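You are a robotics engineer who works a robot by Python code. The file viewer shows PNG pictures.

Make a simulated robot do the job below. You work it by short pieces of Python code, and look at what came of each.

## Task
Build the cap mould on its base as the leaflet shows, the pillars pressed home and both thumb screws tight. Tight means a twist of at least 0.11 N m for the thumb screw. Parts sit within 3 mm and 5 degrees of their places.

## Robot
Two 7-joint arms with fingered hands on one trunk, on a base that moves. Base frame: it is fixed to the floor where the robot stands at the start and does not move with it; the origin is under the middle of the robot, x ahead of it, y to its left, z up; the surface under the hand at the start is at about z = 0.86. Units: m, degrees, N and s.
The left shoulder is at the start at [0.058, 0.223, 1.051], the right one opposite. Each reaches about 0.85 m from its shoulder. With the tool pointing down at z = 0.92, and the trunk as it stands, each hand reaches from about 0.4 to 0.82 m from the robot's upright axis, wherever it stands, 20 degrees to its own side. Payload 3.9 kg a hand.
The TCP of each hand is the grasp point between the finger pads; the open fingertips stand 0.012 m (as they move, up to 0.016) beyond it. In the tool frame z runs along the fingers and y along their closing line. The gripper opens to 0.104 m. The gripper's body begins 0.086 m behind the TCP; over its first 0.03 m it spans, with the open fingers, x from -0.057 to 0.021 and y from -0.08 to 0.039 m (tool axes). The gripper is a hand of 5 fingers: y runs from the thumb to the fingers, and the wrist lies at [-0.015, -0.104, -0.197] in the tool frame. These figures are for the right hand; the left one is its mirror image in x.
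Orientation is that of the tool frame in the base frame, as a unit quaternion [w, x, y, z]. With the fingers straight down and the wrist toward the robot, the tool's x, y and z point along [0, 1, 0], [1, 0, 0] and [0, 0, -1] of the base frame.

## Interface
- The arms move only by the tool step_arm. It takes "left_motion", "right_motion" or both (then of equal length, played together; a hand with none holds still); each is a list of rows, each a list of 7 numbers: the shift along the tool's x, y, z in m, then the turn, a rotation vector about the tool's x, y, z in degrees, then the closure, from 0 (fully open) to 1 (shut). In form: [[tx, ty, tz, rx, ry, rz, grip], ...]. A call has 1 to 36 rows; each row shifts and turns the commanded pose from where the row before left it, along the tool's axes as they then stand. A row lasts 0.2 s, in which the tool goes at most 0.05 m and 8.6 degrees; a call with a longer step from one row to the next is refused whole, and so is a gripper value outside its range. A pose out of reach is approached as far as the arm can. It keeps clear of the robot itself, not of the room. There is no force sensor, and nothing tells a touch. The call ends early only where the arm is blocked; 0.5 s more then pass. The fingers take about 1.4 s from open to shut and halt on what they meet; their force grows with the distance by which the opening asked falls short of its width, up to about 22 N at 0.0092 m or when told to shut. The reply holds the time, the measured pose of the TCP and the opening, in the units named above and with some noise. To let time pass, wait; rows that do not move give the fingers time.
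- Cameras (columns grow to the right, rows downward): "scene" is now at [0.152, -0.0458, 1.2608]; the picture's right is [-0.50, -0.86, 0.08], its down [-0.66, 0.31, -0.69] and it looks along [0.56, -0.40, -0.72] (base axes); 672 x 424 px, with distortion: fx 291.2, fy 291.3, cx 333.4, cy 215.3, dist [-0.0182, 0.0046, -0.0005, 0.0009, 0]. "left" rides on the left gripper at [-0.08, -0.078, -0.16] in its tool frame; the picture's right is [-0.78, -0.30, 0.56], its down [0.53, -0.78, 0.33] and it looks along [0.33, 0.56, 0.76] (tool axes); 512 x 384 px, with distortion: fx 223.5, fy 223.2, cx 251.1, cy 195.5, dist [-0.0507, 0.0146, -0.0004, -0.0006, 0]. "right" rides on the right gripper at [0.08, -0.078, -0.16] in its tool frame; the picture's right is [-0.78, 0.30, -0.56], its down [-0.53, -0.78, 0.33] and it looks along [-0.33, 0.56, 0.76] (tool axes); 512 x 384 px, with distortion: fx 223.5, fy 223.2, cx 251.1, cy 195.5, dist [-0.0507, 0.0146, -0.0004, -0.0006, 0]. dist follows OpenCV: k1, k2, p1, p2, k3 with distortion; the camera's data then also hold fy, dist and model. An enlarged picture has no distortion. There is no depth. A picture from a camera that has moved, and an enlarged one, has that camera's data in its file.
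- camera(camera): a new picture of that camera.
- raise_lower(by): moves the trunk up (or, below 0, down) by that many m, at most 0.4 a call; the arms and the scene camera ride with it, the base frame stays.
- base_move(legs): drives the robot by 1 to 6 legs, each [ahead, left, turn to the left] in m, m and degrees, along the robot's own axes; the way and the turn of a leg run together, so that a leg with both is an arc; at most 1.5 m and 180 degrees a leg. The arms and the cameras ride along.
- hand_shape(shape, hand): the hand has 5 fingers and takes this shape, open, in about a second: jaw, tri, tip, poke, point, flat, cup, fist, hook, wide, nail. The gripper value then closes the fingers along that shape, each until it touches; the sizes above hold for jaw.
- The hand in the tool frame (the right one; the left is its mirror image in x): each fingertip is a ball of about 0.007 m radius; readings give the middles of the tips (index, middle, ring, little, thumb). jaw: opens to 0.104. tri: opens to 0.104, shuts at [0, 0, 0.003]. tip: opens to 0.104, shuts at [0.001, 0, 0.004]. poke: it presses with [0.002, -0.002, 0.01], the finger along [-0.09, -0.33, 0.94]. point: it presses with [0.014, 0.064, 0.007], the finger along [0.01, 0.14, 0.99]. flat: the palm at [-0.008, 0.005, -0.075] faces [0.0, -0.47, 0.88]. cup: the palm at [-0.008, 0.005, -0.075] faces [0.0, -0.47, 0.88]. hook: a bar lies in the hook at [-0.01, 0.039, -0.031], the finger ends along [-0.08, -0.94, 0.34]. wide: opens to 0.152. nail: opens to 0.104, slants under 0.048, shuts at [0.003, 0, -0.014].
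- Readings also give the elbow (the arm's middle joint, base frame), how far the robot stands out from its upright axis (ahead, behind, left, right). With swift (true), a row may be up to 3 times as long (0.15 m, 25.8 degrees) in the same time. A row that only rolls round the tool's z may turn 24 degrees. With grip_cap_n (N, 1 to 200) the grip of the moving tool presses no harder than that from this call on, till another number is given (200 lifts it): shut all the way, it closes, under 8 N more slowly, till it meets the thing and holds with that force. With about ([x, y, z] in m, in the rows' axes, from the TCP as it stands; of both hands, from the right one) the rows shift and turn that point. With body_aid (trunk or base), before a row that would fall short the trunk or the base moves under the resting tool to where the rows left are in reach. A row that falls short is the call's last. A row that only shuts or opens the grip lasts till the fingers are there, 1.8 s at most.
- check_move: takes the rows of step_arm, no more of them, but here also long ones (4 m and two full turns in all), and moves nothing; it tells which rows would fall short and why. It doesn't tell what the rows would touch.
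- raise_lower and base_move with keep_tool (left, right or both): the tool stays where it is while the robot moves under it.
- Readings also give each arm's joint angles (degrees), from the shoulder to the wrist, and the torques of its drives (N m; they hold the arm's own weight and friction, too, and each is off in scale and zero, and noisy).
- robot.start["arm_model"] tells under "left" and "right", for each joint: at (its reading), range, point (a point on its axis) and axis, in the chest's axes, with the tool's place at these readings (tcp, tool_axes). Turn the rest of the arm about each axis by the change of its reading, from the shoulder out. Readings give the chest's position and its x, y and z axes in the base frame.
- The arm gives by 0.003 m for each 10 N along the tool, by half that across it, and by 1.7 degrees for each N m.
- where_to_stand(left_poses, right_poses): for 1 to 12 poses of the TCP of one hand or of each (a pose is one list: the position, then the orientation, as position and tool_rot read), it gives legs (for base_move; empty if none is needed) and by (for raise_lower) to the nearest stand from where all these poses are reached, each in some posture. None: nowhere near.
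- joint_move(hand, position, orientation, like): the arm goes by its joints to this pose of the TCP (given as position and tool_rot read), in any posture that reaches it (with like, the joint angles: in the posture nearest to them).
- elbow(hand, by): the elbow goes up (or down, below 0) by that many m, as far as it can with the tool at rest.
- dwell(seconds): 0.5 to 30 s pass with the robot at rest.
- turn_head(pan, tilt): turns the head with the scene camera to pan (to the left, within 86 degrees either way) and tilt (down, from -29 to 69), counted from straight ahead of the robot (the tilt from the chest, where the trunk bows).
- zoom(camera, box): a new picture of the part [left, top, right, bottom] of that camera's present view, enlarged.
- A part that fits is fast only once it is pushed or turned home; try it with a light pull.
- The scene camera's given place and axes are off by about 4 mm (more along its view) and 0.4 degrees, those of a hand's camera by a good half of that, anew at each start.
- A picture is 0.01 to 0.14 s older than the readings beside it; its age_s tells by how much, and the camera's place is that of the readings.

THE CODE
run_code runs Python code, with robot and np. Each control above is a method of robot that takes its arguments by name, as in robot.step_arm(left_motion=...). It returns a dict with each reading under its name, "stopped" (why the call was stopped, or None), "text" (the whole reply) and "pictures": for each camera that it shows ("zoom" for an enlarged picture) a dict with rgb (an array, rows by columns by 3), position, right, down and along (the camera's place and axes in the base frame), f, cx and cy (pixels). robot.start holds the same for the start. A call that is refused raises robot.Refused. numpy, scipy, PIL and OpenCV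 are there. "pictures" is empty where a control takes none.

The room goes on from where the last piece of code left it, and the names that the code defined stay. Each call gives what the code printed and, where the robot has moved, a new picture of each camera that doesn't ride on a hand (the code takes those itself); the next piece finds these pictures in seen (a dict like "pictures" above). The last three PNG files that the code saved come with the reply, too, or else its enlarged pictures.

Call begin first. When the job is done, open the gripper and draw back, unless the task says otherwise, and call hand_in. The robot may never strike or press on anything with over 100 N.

Request:
begin()

```text
The code runs in /workdir/runs/start0.
clock: 0.0
left_position: [0.4901, 0.0316, 1.0964]
left_tool_rot: [-0.001, 0.707, 0.707, 0.0]
left_finger_gap: 0.1037
left_shape: jaw
left_fingertips: [[-0.0058, 0.0574, 0.0028], [0.0114, 0.0591, 0.004], [0.0273, 0.0606, -0.0003], [0.0422, 0.0567, -0.0191], [-0.0002, -0.0592, 0.002]]
left_joint angles: [111.9, 16.8, -58.4, 98.2, 67.7, -115.3, 69.7]
left_joint torques: [16.06, 0.49, 4.5, -0.83, -0.71, 0.45, -0.06]
left_elbow: [0.3676, 0.2996, 1.1285]
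right_position: [0.4665, -0.3028, 1.117]
right_tool_rot: [0.0, 0.707, 0.707, -0.001]
right_finger_gap: 0.1035
right_shape: jaw
right_fingertips: [[0.0047, 0.0573, 0.0034], [-0.0111, 0.059, 0.0032], [-0.0269, 0.0592, 0.0], [-0.0425, 0.0568, -0.0198], [0.0, -0.0589, 0.002]]
right_joint angles: [104.7, 54.3, -41.3, 105.8, -102.8, 115.1, -139.3]
right_joint torques: [11.35, -0.11, 4.03, 0.05, -0.39, -0.61, 0.18]
right_elbow: [0.2582, -0.4829, 1.0845]
trunk travel left (down, up): [-0.175, 0.216]
robot x, y, heading: [0.0007, 0.001, -0.2]
stands out: [0.566, 0.423, 0.371, 0.563]
chest position: [0.0205, -0.0012, 1.0559]
chest axes: [[0.9857, 0.0002, -0.1686], [0.0, 1.0, 0.0013], [0.1686, -0.0013, 0.9857]]
head pan, tilt: [-30.4, 38.1]
at 0 s; pictures: scene
```

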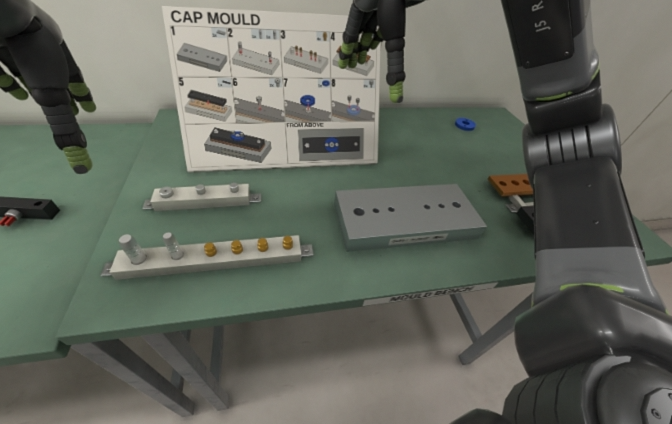

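```python
from PIL import Image
import cv2, json
def save(p,name): Image.fromarray(np.asarray(p['rgb']).astype(np.uint8)).save(name)
print(robot.start.keys())
print(json.dumps(robot.start['arm_model']))
r=robot.zoom(camera='scene',box=[155,0,395,175]); save(r['pictures']['zoom'],'z1.png'); print(r['text']); print({k:v for k,v in r['pictures']['zoom'].items() if k!='rgb'}, r['pictures']['zoom']['rgb'].shape)
r=robot.zoom(camera='scene',box=[90,160,330,300]); save(r['pictures']['zoom'],'z2.png')
r=robot.zoom(camera='scene',box=[320,100,560,270]); save(r['pictures']['zoom'],'z3.png')
```

```text
dict_keys(['stopped', 'text', 'clock', 'left_position', 'left_tool_rot', 'left_finger_gap', 'left_shape', 'left_fingertips', 'left_joint angles', 'left_joint torques', 'left_elbow', 'right_position', 'right_tool_rot', 'right_finger_gap', 'right_shape', 'right_fingertips', 'right_joint angles', 'right_joint torques', 'right_elbow', 'trunk travel left (down, up)', 'robot x, y, heading', 'stands out', 'chest position', 'chest axes', 'head pan, tilt', 'pictures', 'arm_model'])
{"left": {"at": [111.92, 16.76, -58.36, 98.23, 67.73, -115.29, 69.75], "range": [[-66.0, 170.0], [-23.0, 147.0], [-147.0, 147.0], [2.0, 144.0], [-164.0, 164.0], [-115.0, 115.0], [-172.0, 172.0]], "point": [[0.0378, 0.1549, 0.0002], [0.0378, 0.2244, 0.0001], [0.125, 0.2528, 0.0353], [0.3292, 0.3027, 0.1292], [0.3375, 0.2241, 0.1885], [0.3176, 0.0498, 0.2959], [0.3577, 0.0497, 0.2582]], "axis": [[-0.0002, -1.0, 0.0013], [-0.3752, 0.0013, 0.927], [-0.8876, -0.2886, -0.3589], [0.4595, -0.5033, -0.7318], [0.0968, 0.8474, -0.5221], [-0.6429, -0.3472, -0.6827], [-0.7283, 0.0012, 0.6852]], "slides": [false, false, false, false, false, false, false], "tcp": [0.4539, 0.0345, 0.1192], "tool_axes": [[0.0001, 1.0, -0.0017], [0.9856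, 0.0002, 0.1693], [0.1693, -0.0017, -0.9856]]}, "right": {"at": [104.7, 54.33, -41.28, 105.8, -102.82, 115.15, -139.26], "range": [[-66.0, 170.0], [-23.0, 147.0], [-147.0, 147.0], [2.0, 144.0], [-164.0, 164.0], [-115.0, 115.0], [-172.0, 172.0]], "point": [[0.0377, -0.1522, 0.0006], [0.0377, -0.2217, 0.0006], [0.0931, -0.3015, 0.0154], [0.2288, -0.4801, 0.0671], [0.257, -0.4363, 0.1511], [0.29, -0.3145, 0.3135], [0.33, -0.3146, 0.2758]], "axis": [[-0.0002, -1.0, 0.0013], [0.2557, -0.0013, -0.9668], [0.5635, -0.8124, 0.1501], [-0.759, -0.4374, 0.4822], [0.1604, 0.5923, 0.7896], [-0.4469, 0.7568, -0.4769], [0.7285, -0.0015, -0.685]], "slides": [false, false, false, false, false, false, false], "tcp": [0.4263, -0.2999, 0.1367], "tool_axes": [[0.0002, 1.0, -0.0019], [0.9855, 0.0001, 0.1696], [0.1696, -0.0019, -0.9855]]}}
2.38 times; it has an f, cx and cy of its own
{'position': array([ 0.152 , -0.0458,  1.2608]), 'right': array([-0.4988, -0.8626,  0.0842]), 'down': array([-0.6575,  0.3134, -0.6851]), 'along': array([ 0.5646, -0.3971, -0.7235]), 'f': 692.2, 'cx': 477.4, 'cy': 518.0, 'age_s': 0.032} (422, 672, 3)
at 0 s; pictures: z1.png, z2.png, z3.png
```

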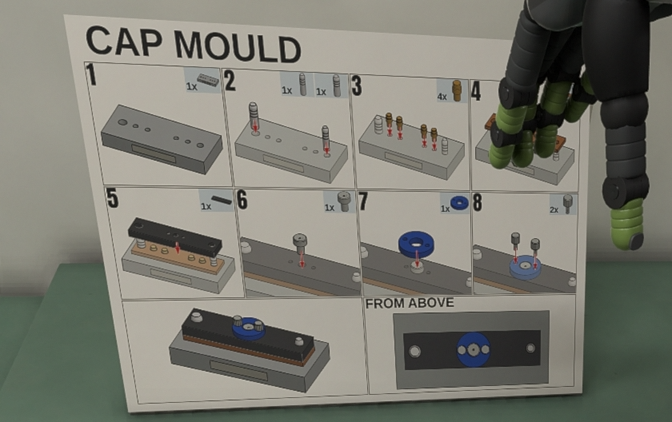

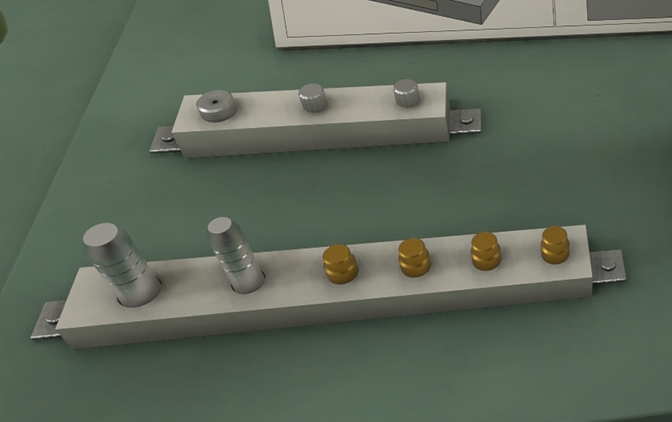

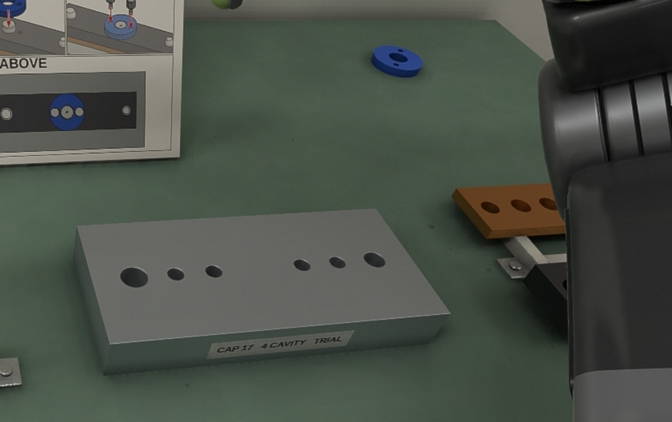

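```python
r=robot.zoom(camera='scene',box=[165,20,285,95]); save(r['pictures']['zoom'],'z1.png')
r=robot.camera(camera='left'); save(r['pictures']['left'],'z2.png'); print(r['text'])
r=robot.camera(camera='right'); save(r['pictures']['right'],'z3.png'); print({k:v for k,v in r['pictures']['right'].items() if k!='rgb'})
```

```text
taken
{'position': array([ 0.3884, -0.2206,  1.2768]), 'right': array([ 0.297 , -0.7765,  0.5558]), 'down': array([-0.7771, -0.5348, -0.3318]), 'along': array([ 0.5549, -0.3333, -0.7622]), 'f': 223.5, 'cx': 251.1, 'cy': 195.5, 'fy': 223.2, 'dist': array([-0.0507,  0.0146, -0.0004, -0.0006,  0.    ]), 'model': 'radial', 'age_s': 0.047}
at 0 s; pictures: z1.png, z2.png, z3.png
```

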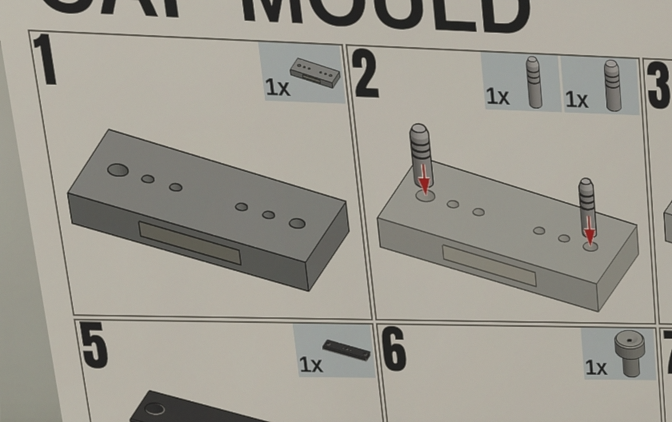

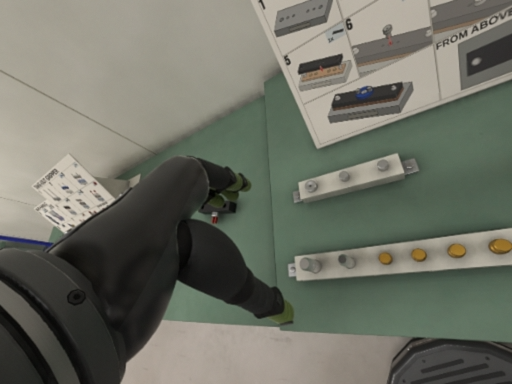

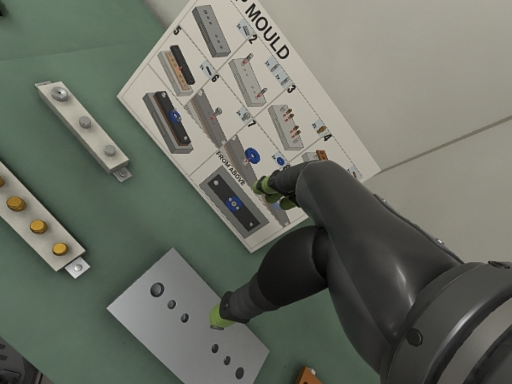

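```python
from scipy.spatial.transform import Rotation as Rot
np.set_printoptions(precision=4,suppress=True,linewidth=150)
S=dict(robot.start)
def upd(r):
    for k,v in r.items():
        if k not in('pictures',): S[k]=v
    if r.get('stopped'): print('STOPPED:',r['stopped'])
    return r
def q2R(q): return Rot.from_quat([q[1],q[2],q[3],q[0]]).as_matrix()
def R2q(R):
    x,y,z,w=Rot.from_matrix(R).as_quat(); return [float(w),float(x),float(y),float(z)]
def pose(h): return np.array(S[h+'_position'],float), q2R(S[h+'_tool_rot'])
def camK(p):
    return np.array([[p['f'],0,p['cx']],[0,p.get('fy',p['f']),p['cy']],[0,0,1.]]), np.array(p.get('dist',np.zeros(5)),float)
def camR(p):
    M=np.array([p['right'],p['down'],p['along']],float)
    U,_,V=np.linalg.svd(M); return U@V
def ray(p,uv):
    K,d=camK(p); n=cv2.undistortPoints(np.array([[uv]],float),K,d)[0,0]
    v=camR(p).T@np.array([n[0],n[1],1.]); return np.array(p['position'],float), v/np.linalg.norm(v)
def onz(p,uv,z):
    o,v=ray(p,uv); return o+v*(z-o[2])/v[2]
def proj(p,X):
    K,d=camK(p); X=np.atleast_2d(np.array(X,float)); Xc=(X-np.array(p['position']))@camR(p).T
    uv,_=cv2.projectPoints(Xc,np.zeros(3),np.zeros(3),K,d); return uv[:,0,:].squeeze()
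def tri(obs):
    A=np.zeros((3,3));b=np.zeros(3)
    rs=[ray(p,uv) for p,uv in obs]
    for o,v in rs:
        M=np.eye(3)-np.outer(v,v);A+=M;b+=M@o
    X=np.linalg.solve(A,b)
    return X,[float(np.linalg.norm(np.cross(X-o,v))) for o,v in rs]
def cam(c,name=None):
    p=robot.camera(camera=c)['pictures'][c]
    if name: save(p,name)
    return p
def zoom(c,box,name=None):
    p=robot.zoom(camera=c,box=[float(b) for b in box])['pictures']['zoom']
    if name: save(p,name)
    return p
P0=cam('scene')
r=upd(robot.turn_head(pan=-60,tilt=35)); print(r['text'])
```

```text
clock: 1.3
left_position: [0.4896, 0.0314, 1.0963]
left_tool_rot: [-0.001, 0.707, 0.707, 0.0]
left_finger_gap: 0.1037
left_shape: jaw
left_fingertips: [[-0.0058, 0.0574, 0.0028], [0.0114, 0.0591, 0.004], [0.0273, 0.0606, -0.0003], [0.0422, 0.0567, -0.0191], [-0.0002, -0.0592, 0.002]]
left_joint angles: [111.9, 16.7, -58.4, 98.3, 67.8, -115.4, 69.8]
left_joint torques: [15.89, 0.51, 4.47, -1.05, -0.71, 0.47, -0.07]
left_elbow: [0.3676, 0.2996, 1.1285]
right_position: [0.466, -0.303, 1.1166]
right_tool_rot: [-0.001, 0.707, 0.707, 0.0]
right_finger_gap: 0.1035
right_shape: jaw
right_fingertips: [[0.0047, 0.0573, 0.0034], [-0.0111, 0.059, 0.0032], [-0.0269, 0.0592, 0.0], [-0.0425, 0.0568, -0.0198], [0.0, -0.0589, 0.002]]
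right_joint angles: [104.6, 54.4, -41.2, 105.9, -102.7, 115.1, -139.2]
right_joint torques: [11.51, -0.46, 3.98, -0.14, -0.36, -0.56, 0.17]
right_elbow: [0.2567, -0.4797, 1.081]
trunk travel left (down, up): [-0.175, 0.216]
robot x, y, heading: [0.0007, 0.001, -0.2]
stands out: [0.566, 0.423, 0.37, 0.563]
chest position: [0.0204, -0.0012, 1.0559]
chest axes: [[0.9857, 0.0002, -0.1685], [0.0, 1.0, 0.0013], [0.1685, -0.0013, 0.9857]]
head pan, tilt: [-59.9, 35.0]
at 1 s; pictures: scene
```

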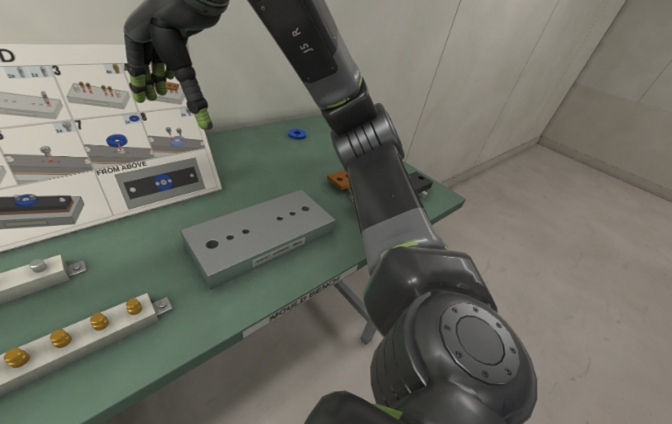

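```python
P1=seen['scene']
for n,uv,z in [('tablecorner FL',(57,338),.86),('table FR',(670,252),.86),('table BL',(160,108),.86),('table BR',(497,104),.86),('leafletL',(187,170),.86),('leafletR',(378,164),.86),
  ('base tl',(336,191),.89),('base tr',(456,183),.89),('base br',(486,226),.89),('base bl',(349,239),.89),('base bl low',(348,252),.86),('ring',(465,124),.865),('pil1',(134,261),.88),('pil2',(174,256),.88),('core1',(210,252),.88),('core4',(287,245),.88),('sprue',(166,193),.88),('ts1',(200,191),.88),('ts2',(234,189),.88),('orange',(490,177),.89)]:
    print(n,onz(P0,uv,z))
print(onz(P1,(465,198),.86),onz(P1,(430,182),.88),onz(P1,(297,133),.865))
```

```text
tablecorner FL [0.4309 0.1625 0.86  ]
table FR [ 0.0934 -0.8145  0.86  ]
table BL [ 1.0069 -0.0419  0.86  ]
table BR [ 0.672  -1.0214  0.86  ]
leafletL [ 0.7113 -0.0518  0.86  ]
leafletR [ 0.5624 -0.4429  0.86  ]
base tl [ 0.4946 -0.2859  0.89  ]
base tr [ 0.4109 -0.528   0.89  ]
base br [ 0.2983 -0.4873  0.89  ]
base bl [ 0.3838 -0.2458  0.89  ]
base bl low [ 0.3792 -0.2452  0.86  ]
ring [ 0.6113 -0.7928  0.865 ]
pil1 [0.4964 0.0608 0.88  ]
pil2 [0.4803 0.0081 0.88  ]
core1 [ 0.4642 -0.0414  0.88  ]
core4 [ 0.4243 -0.1532  0.88  ]
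sprue [ 0.6304 -0.0044  0.88  ]
ts1 [ 0.6108 -0.06    0.88  ]
ts2 [ 0.5905 -0.1176  0.88  ]
orange [ 0.3931 -0.6161  0.89  ]
[ 0.0815 -0.8349  0.86  ] [ 0.1802 -0.8068  0.88  ] [ 0.6174 -0.8059  0.865 ]
at 1 s; pictures: none, as the robot has not moved
```

```python
upd(robot.turn_head(pan=-20,tilt=69)); Pd=cam('scene','z1.png')
upd(robot.turn_head(pan=-86,tilt=60)); Pd2=cam('scene','z2.png')
upd(robot.turn_head(pan=30,tilt=35)); Pd3=cam('scene','z3.png')
upd(robot.turn_head(pan=-20,tilt=25))
```

```text
at 9 s; pictures: scene, z1.png, z2.png, z3.png
```

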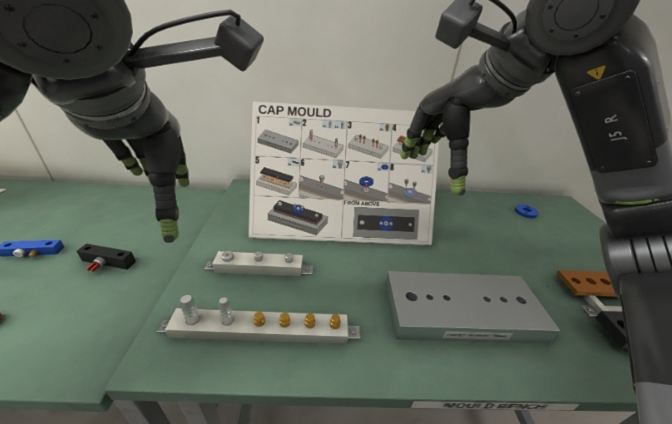

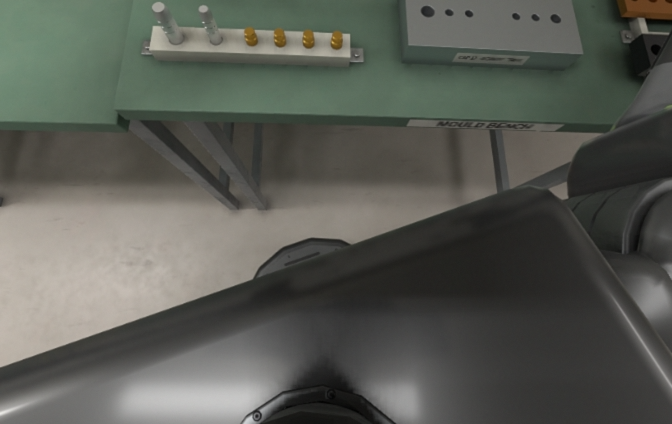

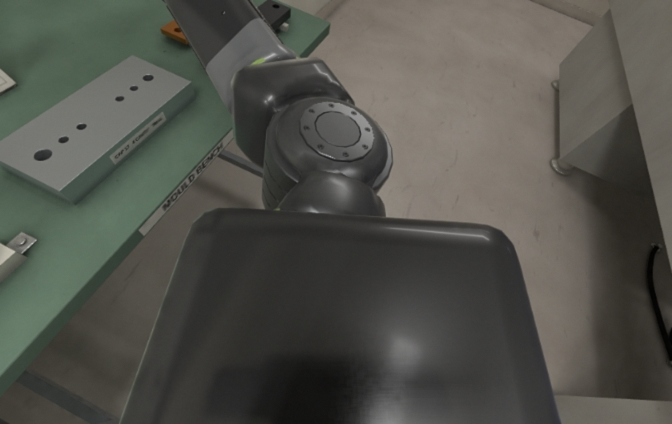

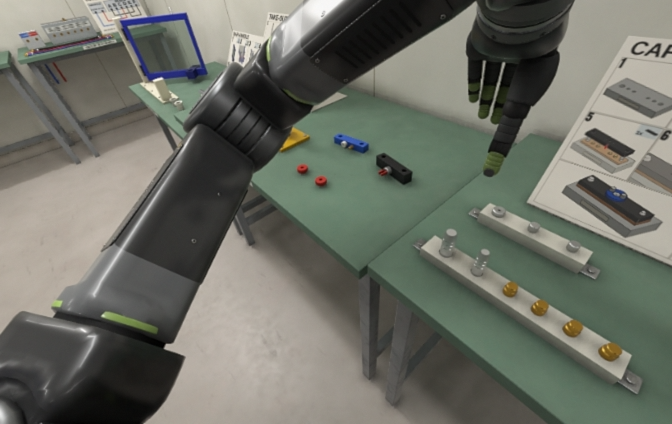

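```python
print('foot',onz(Pd2,(561,170),0.0),onz(Pd2,(556,88),0.0))
for z in (0,.4,.7,.86): print(z,onz(Pd2,(556,396),z),onz(Pd2,(672,400),z),onz(Pd2,(612,10),z),onz(Pd2,(660,200),z))
print('legs',onz(Pd,(262,208),0),onz(Pd,(235,208),0),onz(Pd,(503,190),0), onz(Pd,(310,238),0.25))
upd(robot.turn_head(pan=-86,tilt=25)); Pd4=cam('scene','z1.png')
upd(robot.turn_head(pan=86,tilt=50)); Pd5=cam('scene','z2.png')
upd(robot.turn_head(pan=-25,tilt=30))
```

```text
foot [-1.5673 -1.3818  0.    ] [-1.8566 -2.3095  0.    ]
0 [-1.0808 -0.0798  0.    ] [-1.6673 -0.0988  0.    ] [-3.3077 -4.2383  0.    ] [-2.2797 -1.2733 -0.    ]
0.4 [-0.7082 -0.0763  0.4   ] [-1.106  -0.0892  0.4   ] [-2.2185 -2.8968  0.4   ] [-1.5213 -0.8858  0.4   ]
0.7 [-0.4287 -0.0736  0.7   ] [-0.6849 -0.0819  0.7   ] [-1.4017 -1.8906  0.7   ] [-0.9525 -0.5951  0.7   ]
0.86 [-0.2796 -0.0722  0.86  ] [-0.4604 -0.0781  0.86  ] [-0.966 -1.354  0.86 ] [-0.6491 -0.4401  0.86  ]
legs [0.4781 0.1034 0.    ] [0.5152 0.2113 0.    ] [ 0.2058 -0.949   0.    ] [ 0.2546 -0.0429  0.25  ]
at 16 s; pictures: scene, z1.png, z2.png
```

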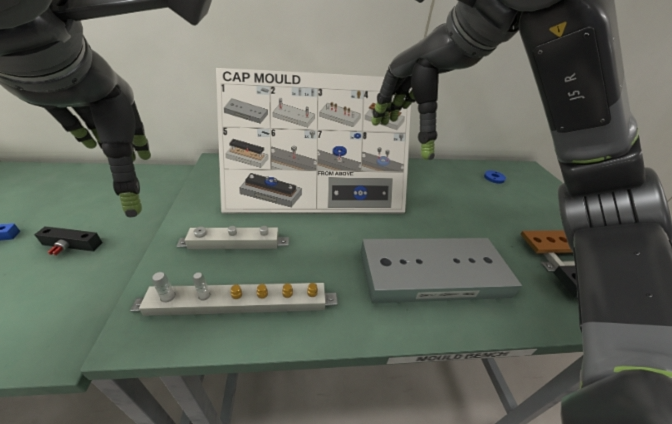

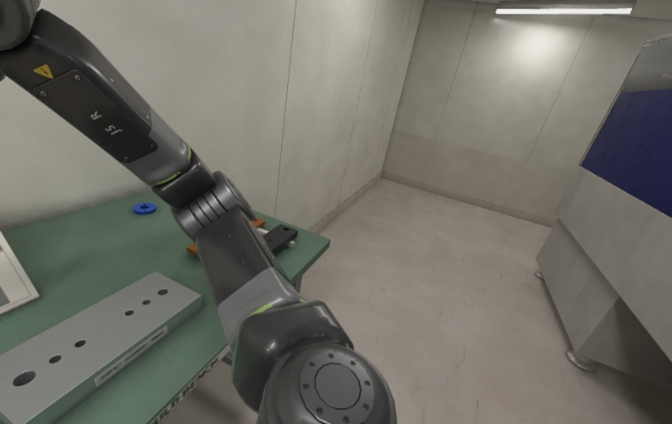

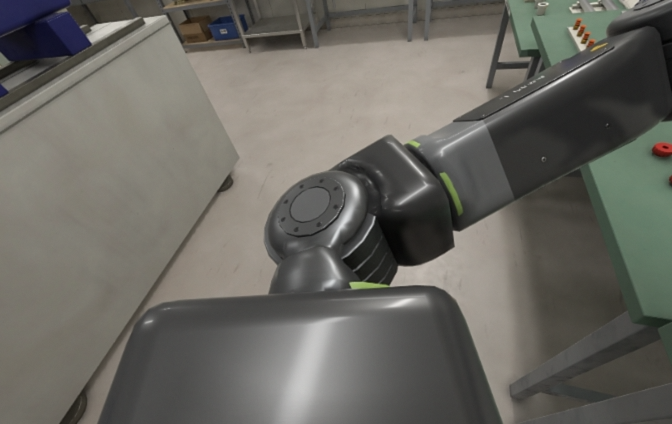

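```python
r=upd(robot.base_move(legs=[[0,0,-19],[-0.05,-0.5,0]])); print(r['text'])
upd(robot.turn_head(pan=0,tilt=38))
```

```text
clock: 19.9
left_position: [0.2635, -0.5896, 1.0957]
left_tool_rot: [-0.001, 0.814, 0.58, -0.001]
left_finger_gap: 0.1037
left_shape: jaw
left_fingertips: [[-0.0058, 0.0574, 0.0028], [0.0114, 0.0591, 0.004], [0.0273, 0.0606, -0.0003], [0.0422, 0.0567, -0.0191], [-0.0002, -0.0592, 0.002]]
left_joint angles: [111.9, 16.9, -58.3, 98.2, 67.8, -115.3, 69.7]
left_joint torques: [16.44, -0.32, 4.07, -1.02, -0.8, 0.47, -0.02]
left_elbow: [0.232, -0.2953, 1.1302]
right_position: [0.1318, -0.898, 1.1183]
right_tool_rot: [-0.002, 0.814, 0.58, -0.001]
right_finger_gap: 0.1036
right_shape: jaw
right_fingertips: [[0.0047, 0.0573, 0.0034], [-0.0111, 0.059, 0.0032], [-0.0269, 0.0592, 0.0], [-0.0425, 0.0568, -0.0198], [0.0, -0.0589, 0.002]]
right_joint angles: [104.8, 54.2, -41.3, 105.8, -102.8, 115.2, -139.1]
right_joint torques: [10.98, 0.53, 4.47, -0.31, -0.28, -0.65, 0.2]
right_elbow: [-0.1215, -1.0005, 1.0845]
trunk travel left (down, up): [-0.175, 0.216]
robot x, y, heading: [-0.2115, -0.4613, -18.9]
stands out: [0.566, 0.424, 0.373, 0.561]
chest position: [-0.1916, -0.4681, 1.057]
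chest axes: [[0.932, -0.321, -0.1683], [0.3257, 0.9455, 0.0002], [0.1591, -0.055, 0.9857]]
head pan, tilt: [-25.0, 30.1]
at 21 s; pictures: scene
```

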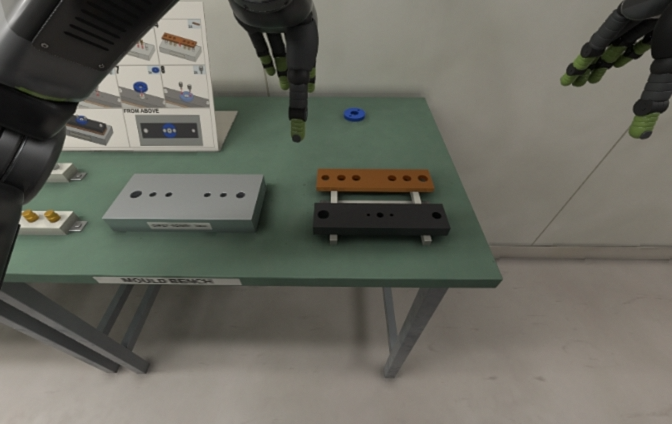

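```python
PA=cam('scene')
ZA1=zoom('scene',[300,155,465,255],'z1.png')
ZA2=zoom('scene',[110,15,222,150],'z2.png')
ZA3=zoom('scene',[325,95,385,135],'z3.png')
```

```text
at 21 s; pictures: z1.png, z2.png, z3.png
```

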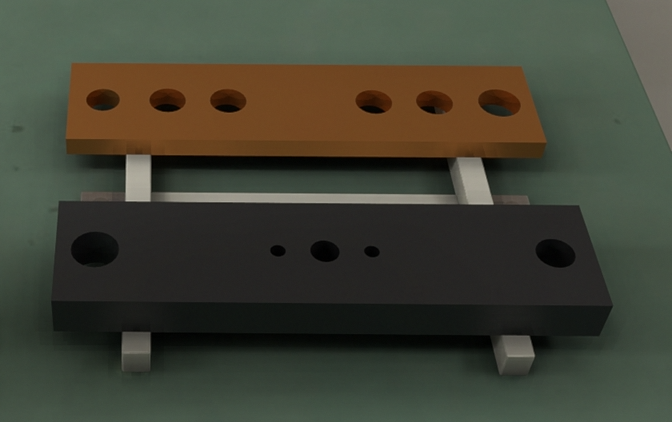

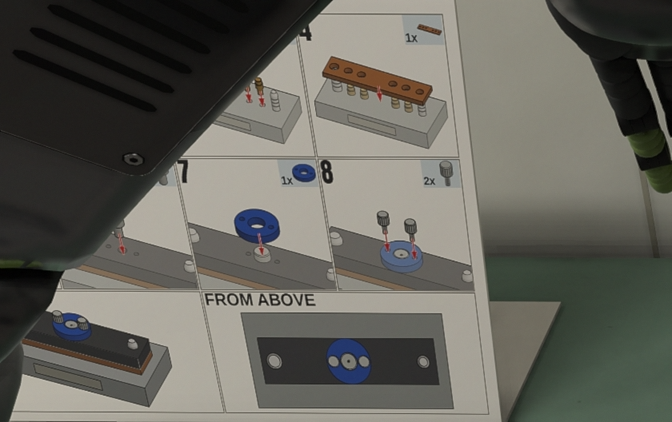

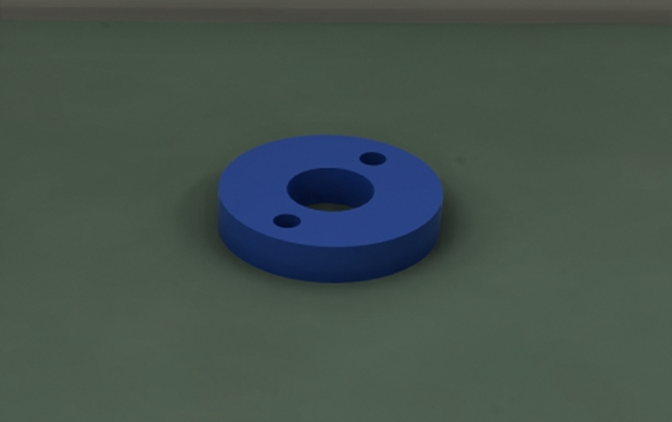

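```python
TH=np.radians(-19.0)
def Rz(deg): return Rot.from_euler('z',deg,degrees=True).as_matrix()
RT=Rz(-19.0)   # bench axes in base frame (u ahead, v left, z)
def W(p): return RT@np.array(p,float)
def T(p): return RT.T@np.array(p,float)
R0=np.array([[0,1,0],[1,0,0],[0,0,-1.]])  # columns = tool x,y,z
def Rtool(yaw=0,pitch=0,roll=0):
    # yaw about z (left +), pitch: wrist lowered / fingers pointing ahead (+), roll about tool y
    return RT@Rz(yaw)@Rot.from_euler('y',-pitch,degrees=True).as_matrix()@Rot.from_euler('x',roll,degrees=True).as_matrix()@R0
G={'left':0.0,'right':0.0}
def rows_to(p0,Ra,p1,Rb,g,step=0.04,astep=7.0,n=None):
    rv=Rot.from_matrix(Ra.T@Rb).as_rotvec()
    if n is None: n=max(1,int(np.ceil(max(np.linalg.norm(p1-p0)/step,np.degrees(np.linalg.norm(rv))/astep))))
    rows=[];Rc=Ra.copy()
    for i in range(n):
        d=Rc.T@((p1-p0)/n)
        rows.append([float(x) for x in d]+[float(x) for x in np.degrees(rv/n)]+[float(g)])
        Rc=Rc@Rot.from_rotvec(rv/n).as_matrix()
    return rows
def step(h,rows,**kw):
    r=None
    for i in range(0,len(rows),36):
        r=upd(robot.step_arm(**{h+'_motion':rows[i:i+36]},**kw))
        G[h]=rows[min(i+35,len(rows)-1)][6]
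        if r.get('stopped'): break
    return r
def show(h):
    p,R=pose(h); M=RT.T@R@R0.T
    e=Rot.from_matrix(M).as_euler('ZYX',degrees=True)
    print(h,'T',T(p),'yaw,pitch,roll',np.round([e[0],-e[1],e[2]],2),'gap',S[h+'_finger_gap'],'q',S[h+'_joint angles'],'t',S['clock'])
def base_T():
    x,y,a=S['robot x, y, heading']; return T([x,y,0])[:2],a+19
for sh in ['tip','tri','nail']:
    r=upd(robot.hand_shape(shape=sh,hand='right')); print(sh,'open',S['right_fingertips'],S['right_finger_gap'])
    for g in (0.5,0.8,1.0):
        r=step('right',[[0,0,0,0,0,0,g]]); print(g,S['right_fingertips'],S['right_finger_gap']); 
    show('right')
    zoom('scene',[520,0,672,150],sh+'.png')
print(r['text'])
```

```text
tip open [[-0.0005, 0.0574, 0.0018], [-0.0089, -0.0028, -0.043], [-0.0252, -0.0083, -0.051], [-0.0362, -0.0095, -0.0548], [0.0, -0.0589, 0.002]] 0.0977
0.5 [[0.0001, 0.0335, 0.0041], [-0.0096, -0.0038, -0.0471], [-0.0256, -0.0073, -0.0552], [-0.0356, -0.0088, -0.0618], [0.0002, -0.0334, 0.0033]] 0.0519
0.8 [[-0.0008, 0.017, 0.0036], [-0.0096, -0.0038, -0.0471], [-0.0243, -0.0069, -0.0552], [-0.0356, -0.0088, -0.0618], [-0.0004, -0.0184, 0.0027]] 0.0206
1.0 [[0.003, 0.0029, 0.0044], [-0.0092, -0.0041, -0.0491], [-0.0245, -0.0066, -0.0579], [-0.0361, -0.0073, -0.0642], [-0.0019, -0.0064, 0.0028]] 0.0003
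right T [ 0.4162 -0.8063  1.1188] yaw,pitch,roll [-0.06 -0.19  0.13] gap 0.0003 q [105.0, 54.0, -41.3, 105.8, -102.7, 115.5, -138.9] t 27.7
tri open [[0.006, 0.0551, 0.0041], [-0.0089, 0.0499, 0.004], [-0.0243, -0.0065, -0.056], [-0.0366, -0.0072, -0.065], [-0.0005, -0.0541, 0.0028]] 0.0929
0.5 [[0.0091, 0.0313, 0.0037], [-0.009, 0.0332, 0.0042], [-0.0243, -0.0065, -0.056], [-0.0356, -0.0078, -0.0621], [-0.0009, -0.0319, 0.0022]] 0.0495
0.8 [[0.0083, 0.0171, 0.004], [-0.009, 0.0173, 0.004], [-0.0253, -0.0074, -0.0549], [-0.0365, -0.0085, -0.0611], [-0.0007, -0.0187, 0.0024]] 0.0215
1.0 [[0.008, 0.0049, 0.0031], [-0.0093, 0.0014, 0.0045], [-0.0245, -0.0059, -0.0562], [-0.0365, -0.0078, -0.0632], [0.0001, -0.0033, 0.0024]] 0.0001
right T [ 0.4162 -0.8063  1.1188] yaw,pitch,roll [-0.06 -0.19  0.13] gap 0.0001 q [105.0, 54.0, -41.3, 105.8, -102.7, 115.5, -138.9] t 34.1
nail open [[0.001, 0.055, 0.004], [-0.0098, -0.006, -0.0446], [-0.0245, -0.0059, -0.0562], [-0.0365, -0.0078, -0.0632], [0.0001, -0.0563, 0.003]] 0.0956
0.5 [[0.0018, 0.0334, -0.0108], [-0.0085, -0.0041, -0.0472], [-0.0253, -0.0069, -0.0546], [-0.0371, -0.0077, -0.0614], [-0.0003, -0.0342, -0.0121]] 0.0523
0.8 [[0.0033, 0.0177, -0.0138], [-0.0085, -0.0041, -0.0472], [-0.0253, -0.0069, -0.0546], [-0.0364, -0.0077, -0.0626], [0.0017, -0.0184, -0.015]] 0.0215
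1.0 [[0.0052, 0.0049, -0.0133], [-0.0085, -0.0041, -0.0472], [-0.0253, -0.0069, -0.0546], [-0.0361, -0.0078, -0.0622], [0.0015, -0.0062, -0.014]] 0.0
right T [ 0.4162 -0.8063  1.1188] yaw,pitch,roll [-0.06 -0.19  0.13] gap 0.0 q [105.0, 54.0, -41.3, 105.8, -102.7, 115.5, -138.9] t 39.9
clock: 39.9
left_position: [0.2628, -0.5905, 1.0964]
left_tool_rot: [-0.001, 0.814, 0.58, 0.0]
left_finger_gap: 0.1037
left_shape: jaw
left_fingertips: [[-0.0058, 0.0574, 0.0028], [0.0114, 0.0591, 0.004], [0.0273, 0.0606, -0.0003], [0.0422, 0.0567, -0.0191], [-0.0002, -0.0592, 0.002]]
left_joint angles: [111.9, 16.8, -58.3, 98.2, 67.8, -115.4, 69.7]
left_joint torques: [15.98, 0.34, 4.44, -0.93, -0.71, 0.46, -0.07]
left_elbow: [0.232, -0.2953, 1.1302]
right_position: [0.131, -0.8979, 1.1188]
right_tool_rot: [-0.002, 0.814, 0.58, 0.0]
right_finger_gap: 0.0
right_shape: nail
right_fingertips: [[0.0052, 0.0049, -0.0133], [-0.0085, -0.0041, -0.0472], [-0.0253, -0.0069, -0.0546], [-0.0361, -0.0078, -0.0622], [0.0015, -0.0062, -0.014]]
right_joint angles: [105.0, 54.0, -41.3, 105.8, -102.7, 115.5, -138.9]
right_joint torques: [11.3, -0.11, 3.94, -0.44, -0.36, -0.55, 0.18]
right_elbow: [-0.1225, -0.9964, 1.0843]
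right joints allow a turn about the tool's z of: [110.0, -30.0]
trunk travel left (down, up): [-0.175, 0.216]
robot x, y, heading: [-0.2115, -0.4613, -18.9]
stands out: [0.566, 0.423, 0.371, 0.562]
chest position: [-0.1915, -0.469, 1.0566]
chest axes: [[0.932, -0.3209, -0.1685], [0.3258, 0.9454, 0.0013], [0.1589, -0.0561, 0.9857]]
head pan, tilt: [0.0, 38.0]
at 40 s; pictures: scene, tip.png, tri.png, nail.png
```

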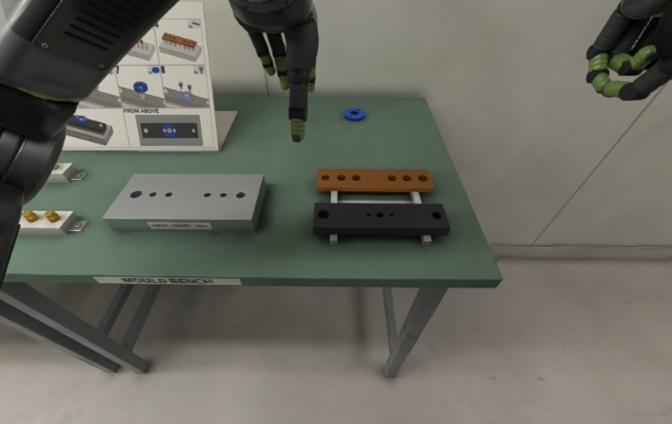

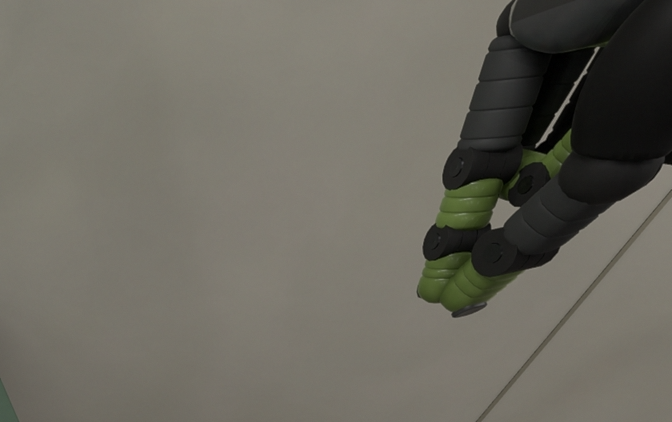

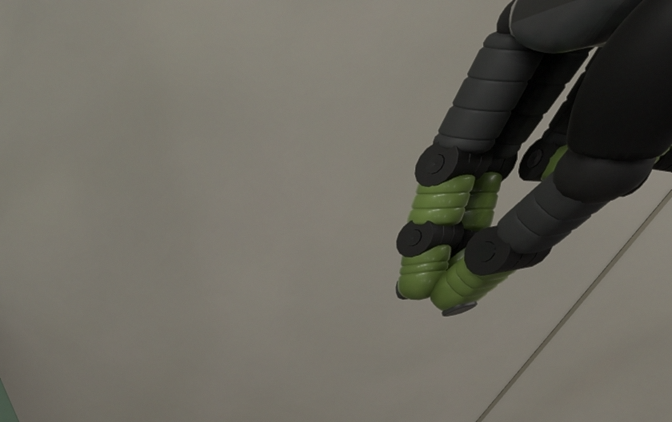

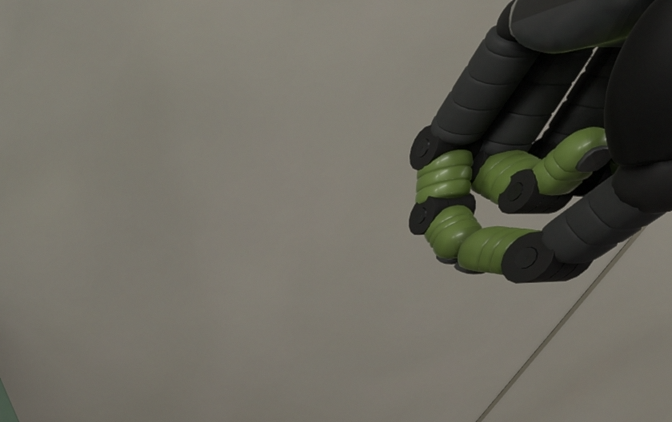

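```python
from scipy.optimize import least_squares
AM=robot.start['arm_model']
def fk_chest(h,q,allpts=False):
    m=AM[h]; R=np.eye(3); t=np.zeros(3); pts=[];axs=[]
    for i in range(7):
        a=np.array(m['axis'][i]);a/=np.linalg.norm(a); p=np.array(m['point'][i])
        pts.append(R@p+t);axs.append(R@a)
        Ri=Rot.from_rotvec(a*np.radians(q[i]-m['at'][i])).as_matrix()
        t=R@(p-Ri@p)+t; R=R@Ri
    P=R@np.array(m['tcp'])+t; Rt=R@np.array(m['tool_axes']).T
    return (P,Rt,np.array(pts),np.array(axs)) if allpts else (P,Rt)
def chest(): return np.array(S['chest position']),np.array(S['chest axes']).T
def fk(h,q,ch=None):
    c,C=ch or chest(); P,Rt=fk_chest(h,q); return c+C@P,C@Rt
for h in('left','right'):
    p,R=fk(h,S[h+'_joint angles']); print(p-pose(h)[0],np.degrees(Rot.from_matrix(R.T@pose(h)[1]).as_rotvec()))
def ik(h,p,R,q0,ch=None,margin=3):
    rg=np.array(AM[h]['range']);lo=rg[:,0]+margin;hi=rg[:,1]-margin
    q0=np.clip(q0,lo+.01,hi-.01)
    def f(q):
        P,Rt=fk(h,q,ch); return np.r_[(P-p)*1000,np.degrees(Rot.from_matrix(R.T@Rt).as_rotvec())*3,(q-q0)*0.003]
    s=least_squares(f,q0,bounds=(lo,hi),max_nfev=60)
    return s.x,np.linalg.norm(s.fun[:6])
upd(robot.hand_shape(shape='tri',hand='right')); G['right']=0
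upd(robot.hand_shape(shape='tri',hand='left'))
r=upd(robot.raise_lower(by=0.15)); print(r['text'])
```

```text
[-0.001   0.0024  0.0013] [0.024  0.0511 0.0914]
[-0.0014  0.0031  0.0018] [0.1989 0.1415 0.0432]
clock: 44.4
left_position: [0.2629, -0.5908, 1.245]
left_tool_rot: [-0.004, 0.814, 0.581, 0.0]
left_finger_gap: 0.1021
left_shape: tri
left_fingertips: [[-0.0092, 0.0586, 0.0027], [0.0095, 0.0593, 0.0035], [0.0248, -0.0063, -0.0553], [0.036, -0.0081, -0.0612], [-0.0001, -0.059, 0.0018]]
left_joint angles: [97.3, 13.1, -53.6, 90.8, 57.3, -115.3, 60.3]
left_joint torques: [17.42, -0.17, 4.55, 0.51, -0.54, 0.45, -0.02]
left_elbow: [0.1986, -0.3035, 1.2595]
right_position: [0.1325, -0.8976, 1.2676]
right_tool_rot: [0.001, 0.814, 0.581, 0.001]
right_finger_gap: 0.0981
right_shape: tri
right_fingertips: [[0.0075, 0.0565, 0.0034], [-0.0091, 0.0594, 0.0034], [-0.0252, -0.0071, -0.0554], [-0.0361, -0.0078, -0.0622], [0.0, -0.0596, 0.0026]]
right_joint angles: [99.4, 53.7, -50.9, 99.5, -104.5, 107.1, -142.1]
right_joint torques: [12.59, -0.96, 4.93, 0.33, -0.24, -0.5, 0.26]
right_elbow: [-0.1572, -0.9847, 1.2547]
trunk travel left (down, up): [-0.325, 0.066]
robot x, y, heading: [-0.2114, -0.4613, -18.9]
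stands out: [0.567, 0.351, 0.354, 0.559]
chest position: [-0.2329, -0.4561, 1.2106]
chest axes: [[0.9453, -0.3257, -0.0191], [0.3258, 0.9454, 0.0014], [0.0176, -0.0076, 0.9998]]
head pan, tilt: [0.0, 38.0]
at 44 s; pictures: scene
```

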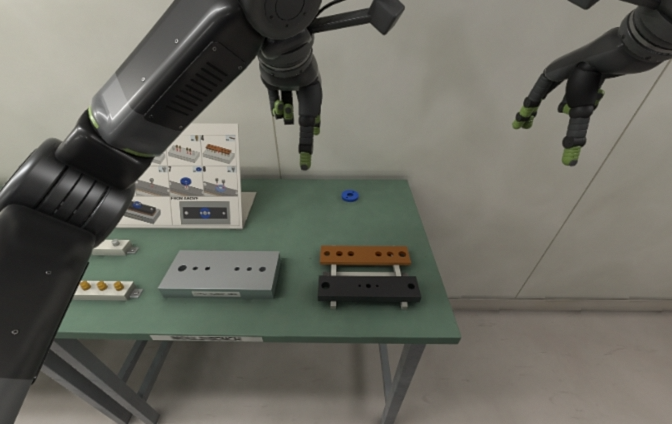

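```python
import time
def fkfast_setup(h):
    m=AM[h]; A=np.array(m['axis']);A/=np.linalg.norm(A,axis=1)[:,None]
    Ks=[np.array([[0,-a[2],a[1]],[a[2],0,-a[0]],[-a[1],a[0],0]]) for a in A]
    return A,np.array(m['point']),np.array(m['at']),Ks,[k@k for k in Ks],np.array(m['tcp']),np.array(m['tool_axes']).T,np.array(m['range'])
FS={h:fkfast_setup(h) for h in('left','right')}
def fkj(h,q):
    A,Pp,at,Ks,K2,tcp,TA,_=FS[h];R=np.eye(3);t=np.zeros(3);pts=np.zeros((7,3));ax=np.zeros((7,3))
    th=np.radians(q-at)
    for i in range(7):
        pts[i]=R@Pp[i]+t;ax[i]=R@A[i]
        Ri=np.eye(3)+np.sin(th[i])*Ks[i]+(1-np.cos(th[i]))*K2[i]
        t=R@(Pp[i]-Ri@Pp[i])+t;R=R@Ri
    P=R@tcp+t
    return P,R@TA,np.vstack([np.cross(ax,P-pts).T,ax.T*0.3]),pts
def ikc(h,p,R,q0,margin=2,it=60):
    rg=FS[h][7];lo=rg[:,0]+margin;hi=rg[:,1]-margin;q=np.clip(np.array(q0,float),lo,hi)
    for k in range(it):
        P,Rt,J,_=fkj(h,q);e=np.r_[p-P,0.3*cv2.Rodrigues(R@Rt.T)[0].ravel()]
        if np.linalg.norm(e)<3e-4: return q,True
        free=np.ones(7,bool)
        for _ in range(3):
            Jf=J*free;dq=np.degrees(Jf.T@np.linalg.solve(Jf@Jf.T+1e-4*np.eye(6),e))
            bad=((q<=lo+1e-6)&(dq<0))|((q>=hi-1e-6)&(dq>0))
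            if not bad.any():break
            free&=~bad
        s=np.abs(dq).max()
        if s>15:dq*=15/s
        q=np.clip(q+dq,lo,hi)
    return q,False
rng=np.random.default_rng(0)
def iksols(h,p,R,n=12):
    rg=FS[h][7];out=[]
    for k in range(n):
        q,ok=ikc(h,p,R,rng.uniform(rg[:,0],rg[:,1]))
        if ok: out.append(q)
    return out
t0=time.time()
for dz in (-0.29,):
  for d,l in [(0.45,-0.25),(0.45,0),(0.55,-0.3),(0.55,-0.15),(0.55,0),(0.55,0.15),(0.65,-0.2),(0.65,0)]:
    s=''
    for yaw in range(-150,181,15):
        so=iksols('right',np.array([d,l,dz]),Rz(yaw)@R0,6)
        a=any(q[5]>0 for q in so);b=any(q[5]<0 for q in so)
        s+= 'B' if a and b else '+' if a else '-' if b else '.'
        if yaw in(-15,0): s+='|'
    print(dz,d,l,s)
print(time.time()-t0)
```

```text
-0.29 0.45 -0.25 +..-+-B-BB|-|BBBBB+B-BB+B
-0.29 0.45 0 -B+B.B-+B-|-|BBBBB+B+--+-
-0.29 0.55 -0.3 +-B+B+.BBB|B|BBBBB++BBB+B
-0.29 0.55 -0.15 +B+-+BBBBB|B|.--+B+BB++B+
-0.29 0.55 0 ....--+-+B|+|--..BB---...
-0.29 0.55 0.15 ........B-|-|--BB-+B.....
-0.29 0.65 -0.2 ....-BB-BB|-|B---B.......
-0.29 0.65 0 .......BB+|B|BB+BB.......
31.79207158088684
at 44 s; pictures: none, as the robot has not moved
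```

```python
def goto(h,pT,R=None,g=None,stp=0.04,astep=7.0,n=None,check=False,**kw):
    p0,Ra=pose(h); R=Ra if R is None else R
    rows=rows_to(p0,Ra,W(pT),R,G[h] if g is None else g,stp,astep,n)
    if check:
        r=robot.check_move(**{h+'_motion':rows}); print(r['text']); return r
    return step(h,rows,**kw)
print(base_T()); show('left'); show('right')
bu,bv=base_T()[0]
goto('left',[bu+0.45,bv+0.42,1.15],Rtool(0),check=True)
goto('right',[bu+0.45,bv-0.35,1.15],Rtool(0),check=True)
```

```text
(array([-0.0497, -0.505 ]), 0.10000000000000142)
left T [ 0.4409 -0.473   1.245 ] yaw,pitch,roll [ 0.04 -0.37  0.27] gap 0.1021 q [97.3, 13.1, -53.6, 90.8, 57.3, -115.3, 60.3] t 44.4
right T [ 0.4175 -0.8056  1.2676] yaw,pitch,roll [0.04 0.16 0.03] gap 0.0981 q [99.4, 53.7, -50.9, 99.5, -104.5, 107.1, -142.1] t 44.4
every row is in reach
left fingertips at the last pose, as now bent (base frame): [[0.402, -0.237, 1.148], [0.409, -0.221, 1.147], [0.352, -0.184, 1.206], [0.354, -0.173, 1.211], [0.294, -0.19, 1.148]]
every row is in reach
right fingertips at the last pose, as now bent (base frame): [[0.153, -0.95, 1.147], [0.151, -0.967, 1.147], [0.083, -0.96, 1.207], [0.079, -0.971, 1.213], [0.042, -0.92, 1.149]]
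at 44 s; pictures: scene
```

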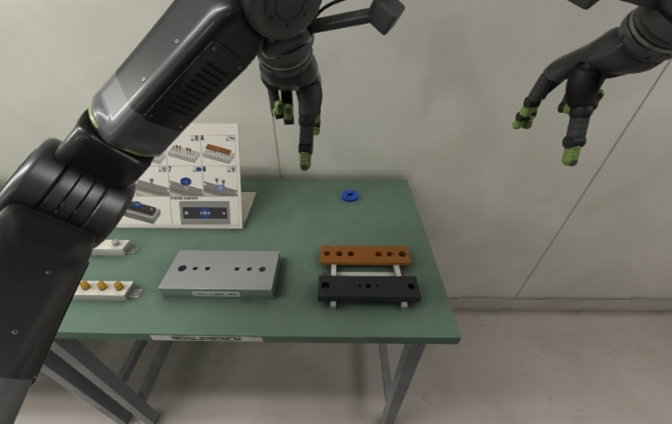

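```python
goto('left',[bu+0.45,bv+0.42,1.15],Rtool(0)); show('left')
goto('right',[bu+0.45,bv-0.35,1.15],Rtool(0)); show('right')
PB=cam('scene')
upd(robot.base_move(legs=[[0.0,0.45,0]])); print(base_T())
upd(robot.turn_head(pan=0,tilt=45))
PC=cam('scene')
```

```text
left T [ 0.4003 -0.0838  1.1497] yaw,pitch,roll [-0.12 -0.09  0.07] gap 0.1021 q [91.1, 79.2, -62.7, 104.8, 81.2, -82.7, 24.4] t 47.5
right T [ 0.4018 -0.8556  1.1507] yaw,pitch,roll [ 0.04 -0.    0.  ] gap 0.0981 q [84.5, 72.1, -55.9, 112.2, -104.3, 87.3, -143.5] t 49.4
(array([-0.0499, -0.0541]), -0.3000000000000007)
at 53 s; pictures: scene
```

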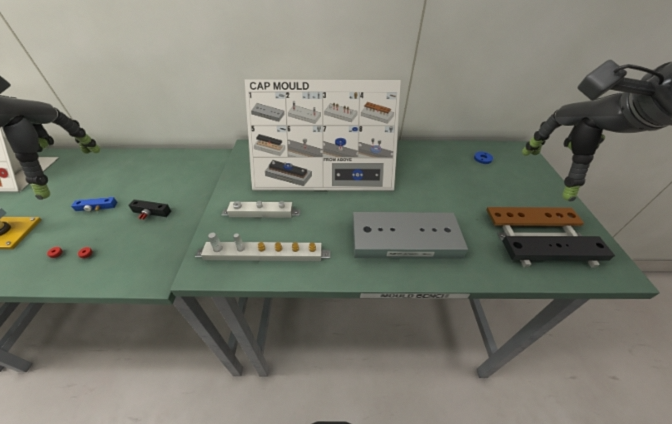

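```python
zoom('scene',[245,86,335,143],'z1.png');zoom('scene',[315,86,405,160],'z2.png');zoom('scene',[245,122,400,192],'z3.png')
```

```text
at 53 s; pictures: z1.png, z2.png, z3.png
```

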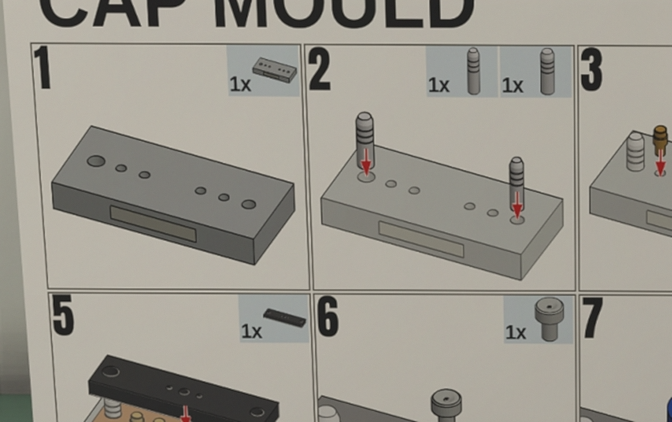

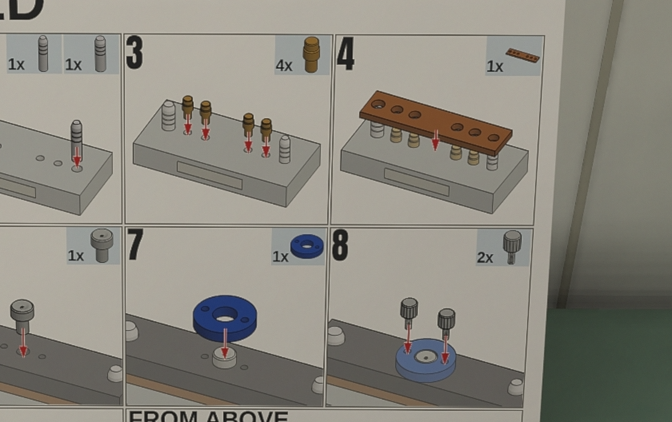

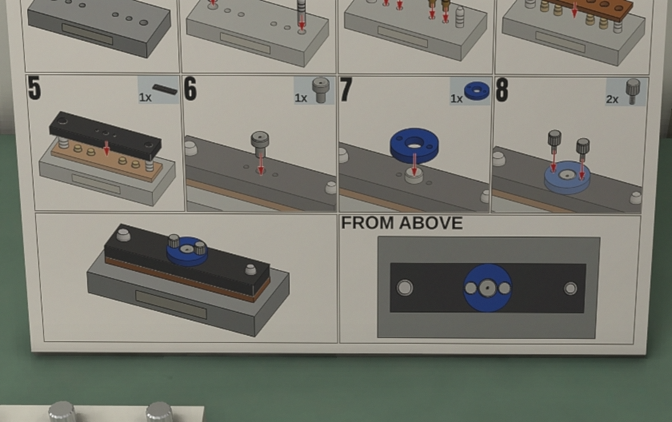

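```python
ZC1=zoom('scene',[352,200,468,270],'z1.png');ZC2=zoom('scene',[195,195,335,275],'z2.png')
print(ZC1['f'],ZC2['f'],ZC1['position'])
```

```text
1680.5 1389.9 [ 0.0135 -0.0621  1.423 ]
at 53 s; pictures: z1.png, z2.png
```

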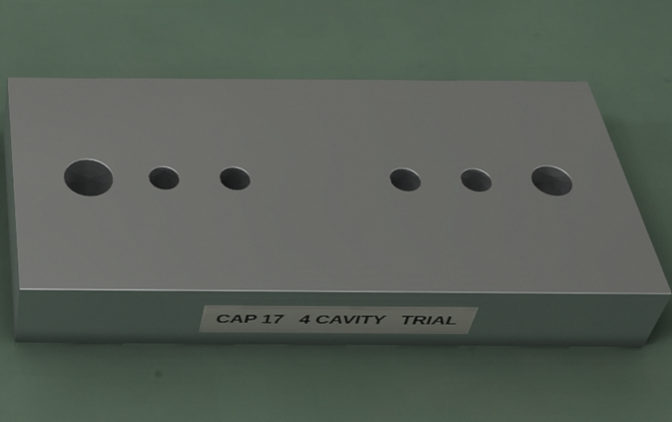

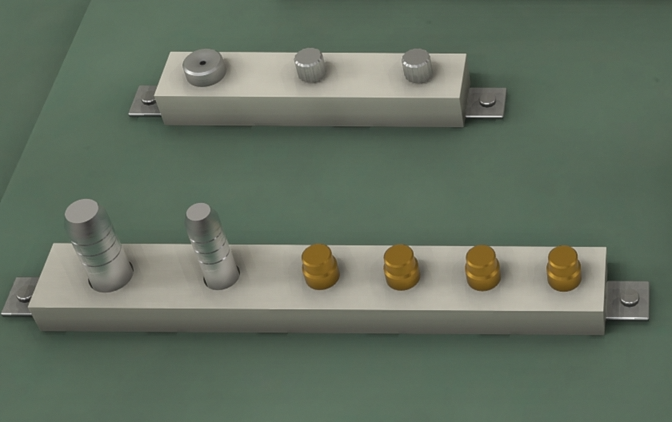

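```python
hz=[(88.5,177),(164,177.5),(235,178),(405,179.5),(476,180),(552,180.5)]
for (a,b,c) in [(hz[0],(358.5,212),(136,194)),(hz[5],(456,204.5),(240.5,195))]:
    X,e=tri([(ZC1,a),(P0,b),(PA,c)]); print(T(X),e)
for uv in hz+[(8,78),(586,82),(671,293),(19,289)]: print(T(onz(ZC1,uv,0.895)))
print(T(onz(ZC1,(16,342),0.86)))
goto('right',[0.47,-0.30,1.05],Rtool(0),check=True)
```

```text
[ 0.5035 -0.1394  0.8883] [0.000753736565637713, 0.0004818359795926094, 0.0011759820655048946]
[ 0.5013 -0.3352  0.8881] [0.0008675106825497326, 0.0001349320558085208, 0.0007428501631295617]
[ 0.4967 -0.138   0.895 ]
[ 0.4964 -0.1695  0.895 ]
[ 0.496  -0.1991  0.895 ]
[ 0.4949 -0.2699  0.895 ]
[ 0.4945 -0.2995  0.895 ]
[ 0.4941 -0.3311  0.895 ]
[ 0.555  -0.1073  0.895 ]
[ 0.5517 -0.362   0.895 ]
[ 0.4354 -0.3616  0.895 ]
[ 0.4382 -0.1056  0.895 ]
[ 0.438  -0.1063  0.86  ]
every row is in reach
right fingertips at the last pose, as now bent (base frame): [[0.402, -0.446, 1.045], [0.399, -0.463, 1.045], [0.332, -0.457, 1.105], [0.327, -0.467, 1.111], [0.291, -0.416, 1.047]]
at 53 s; pictures: scene
```

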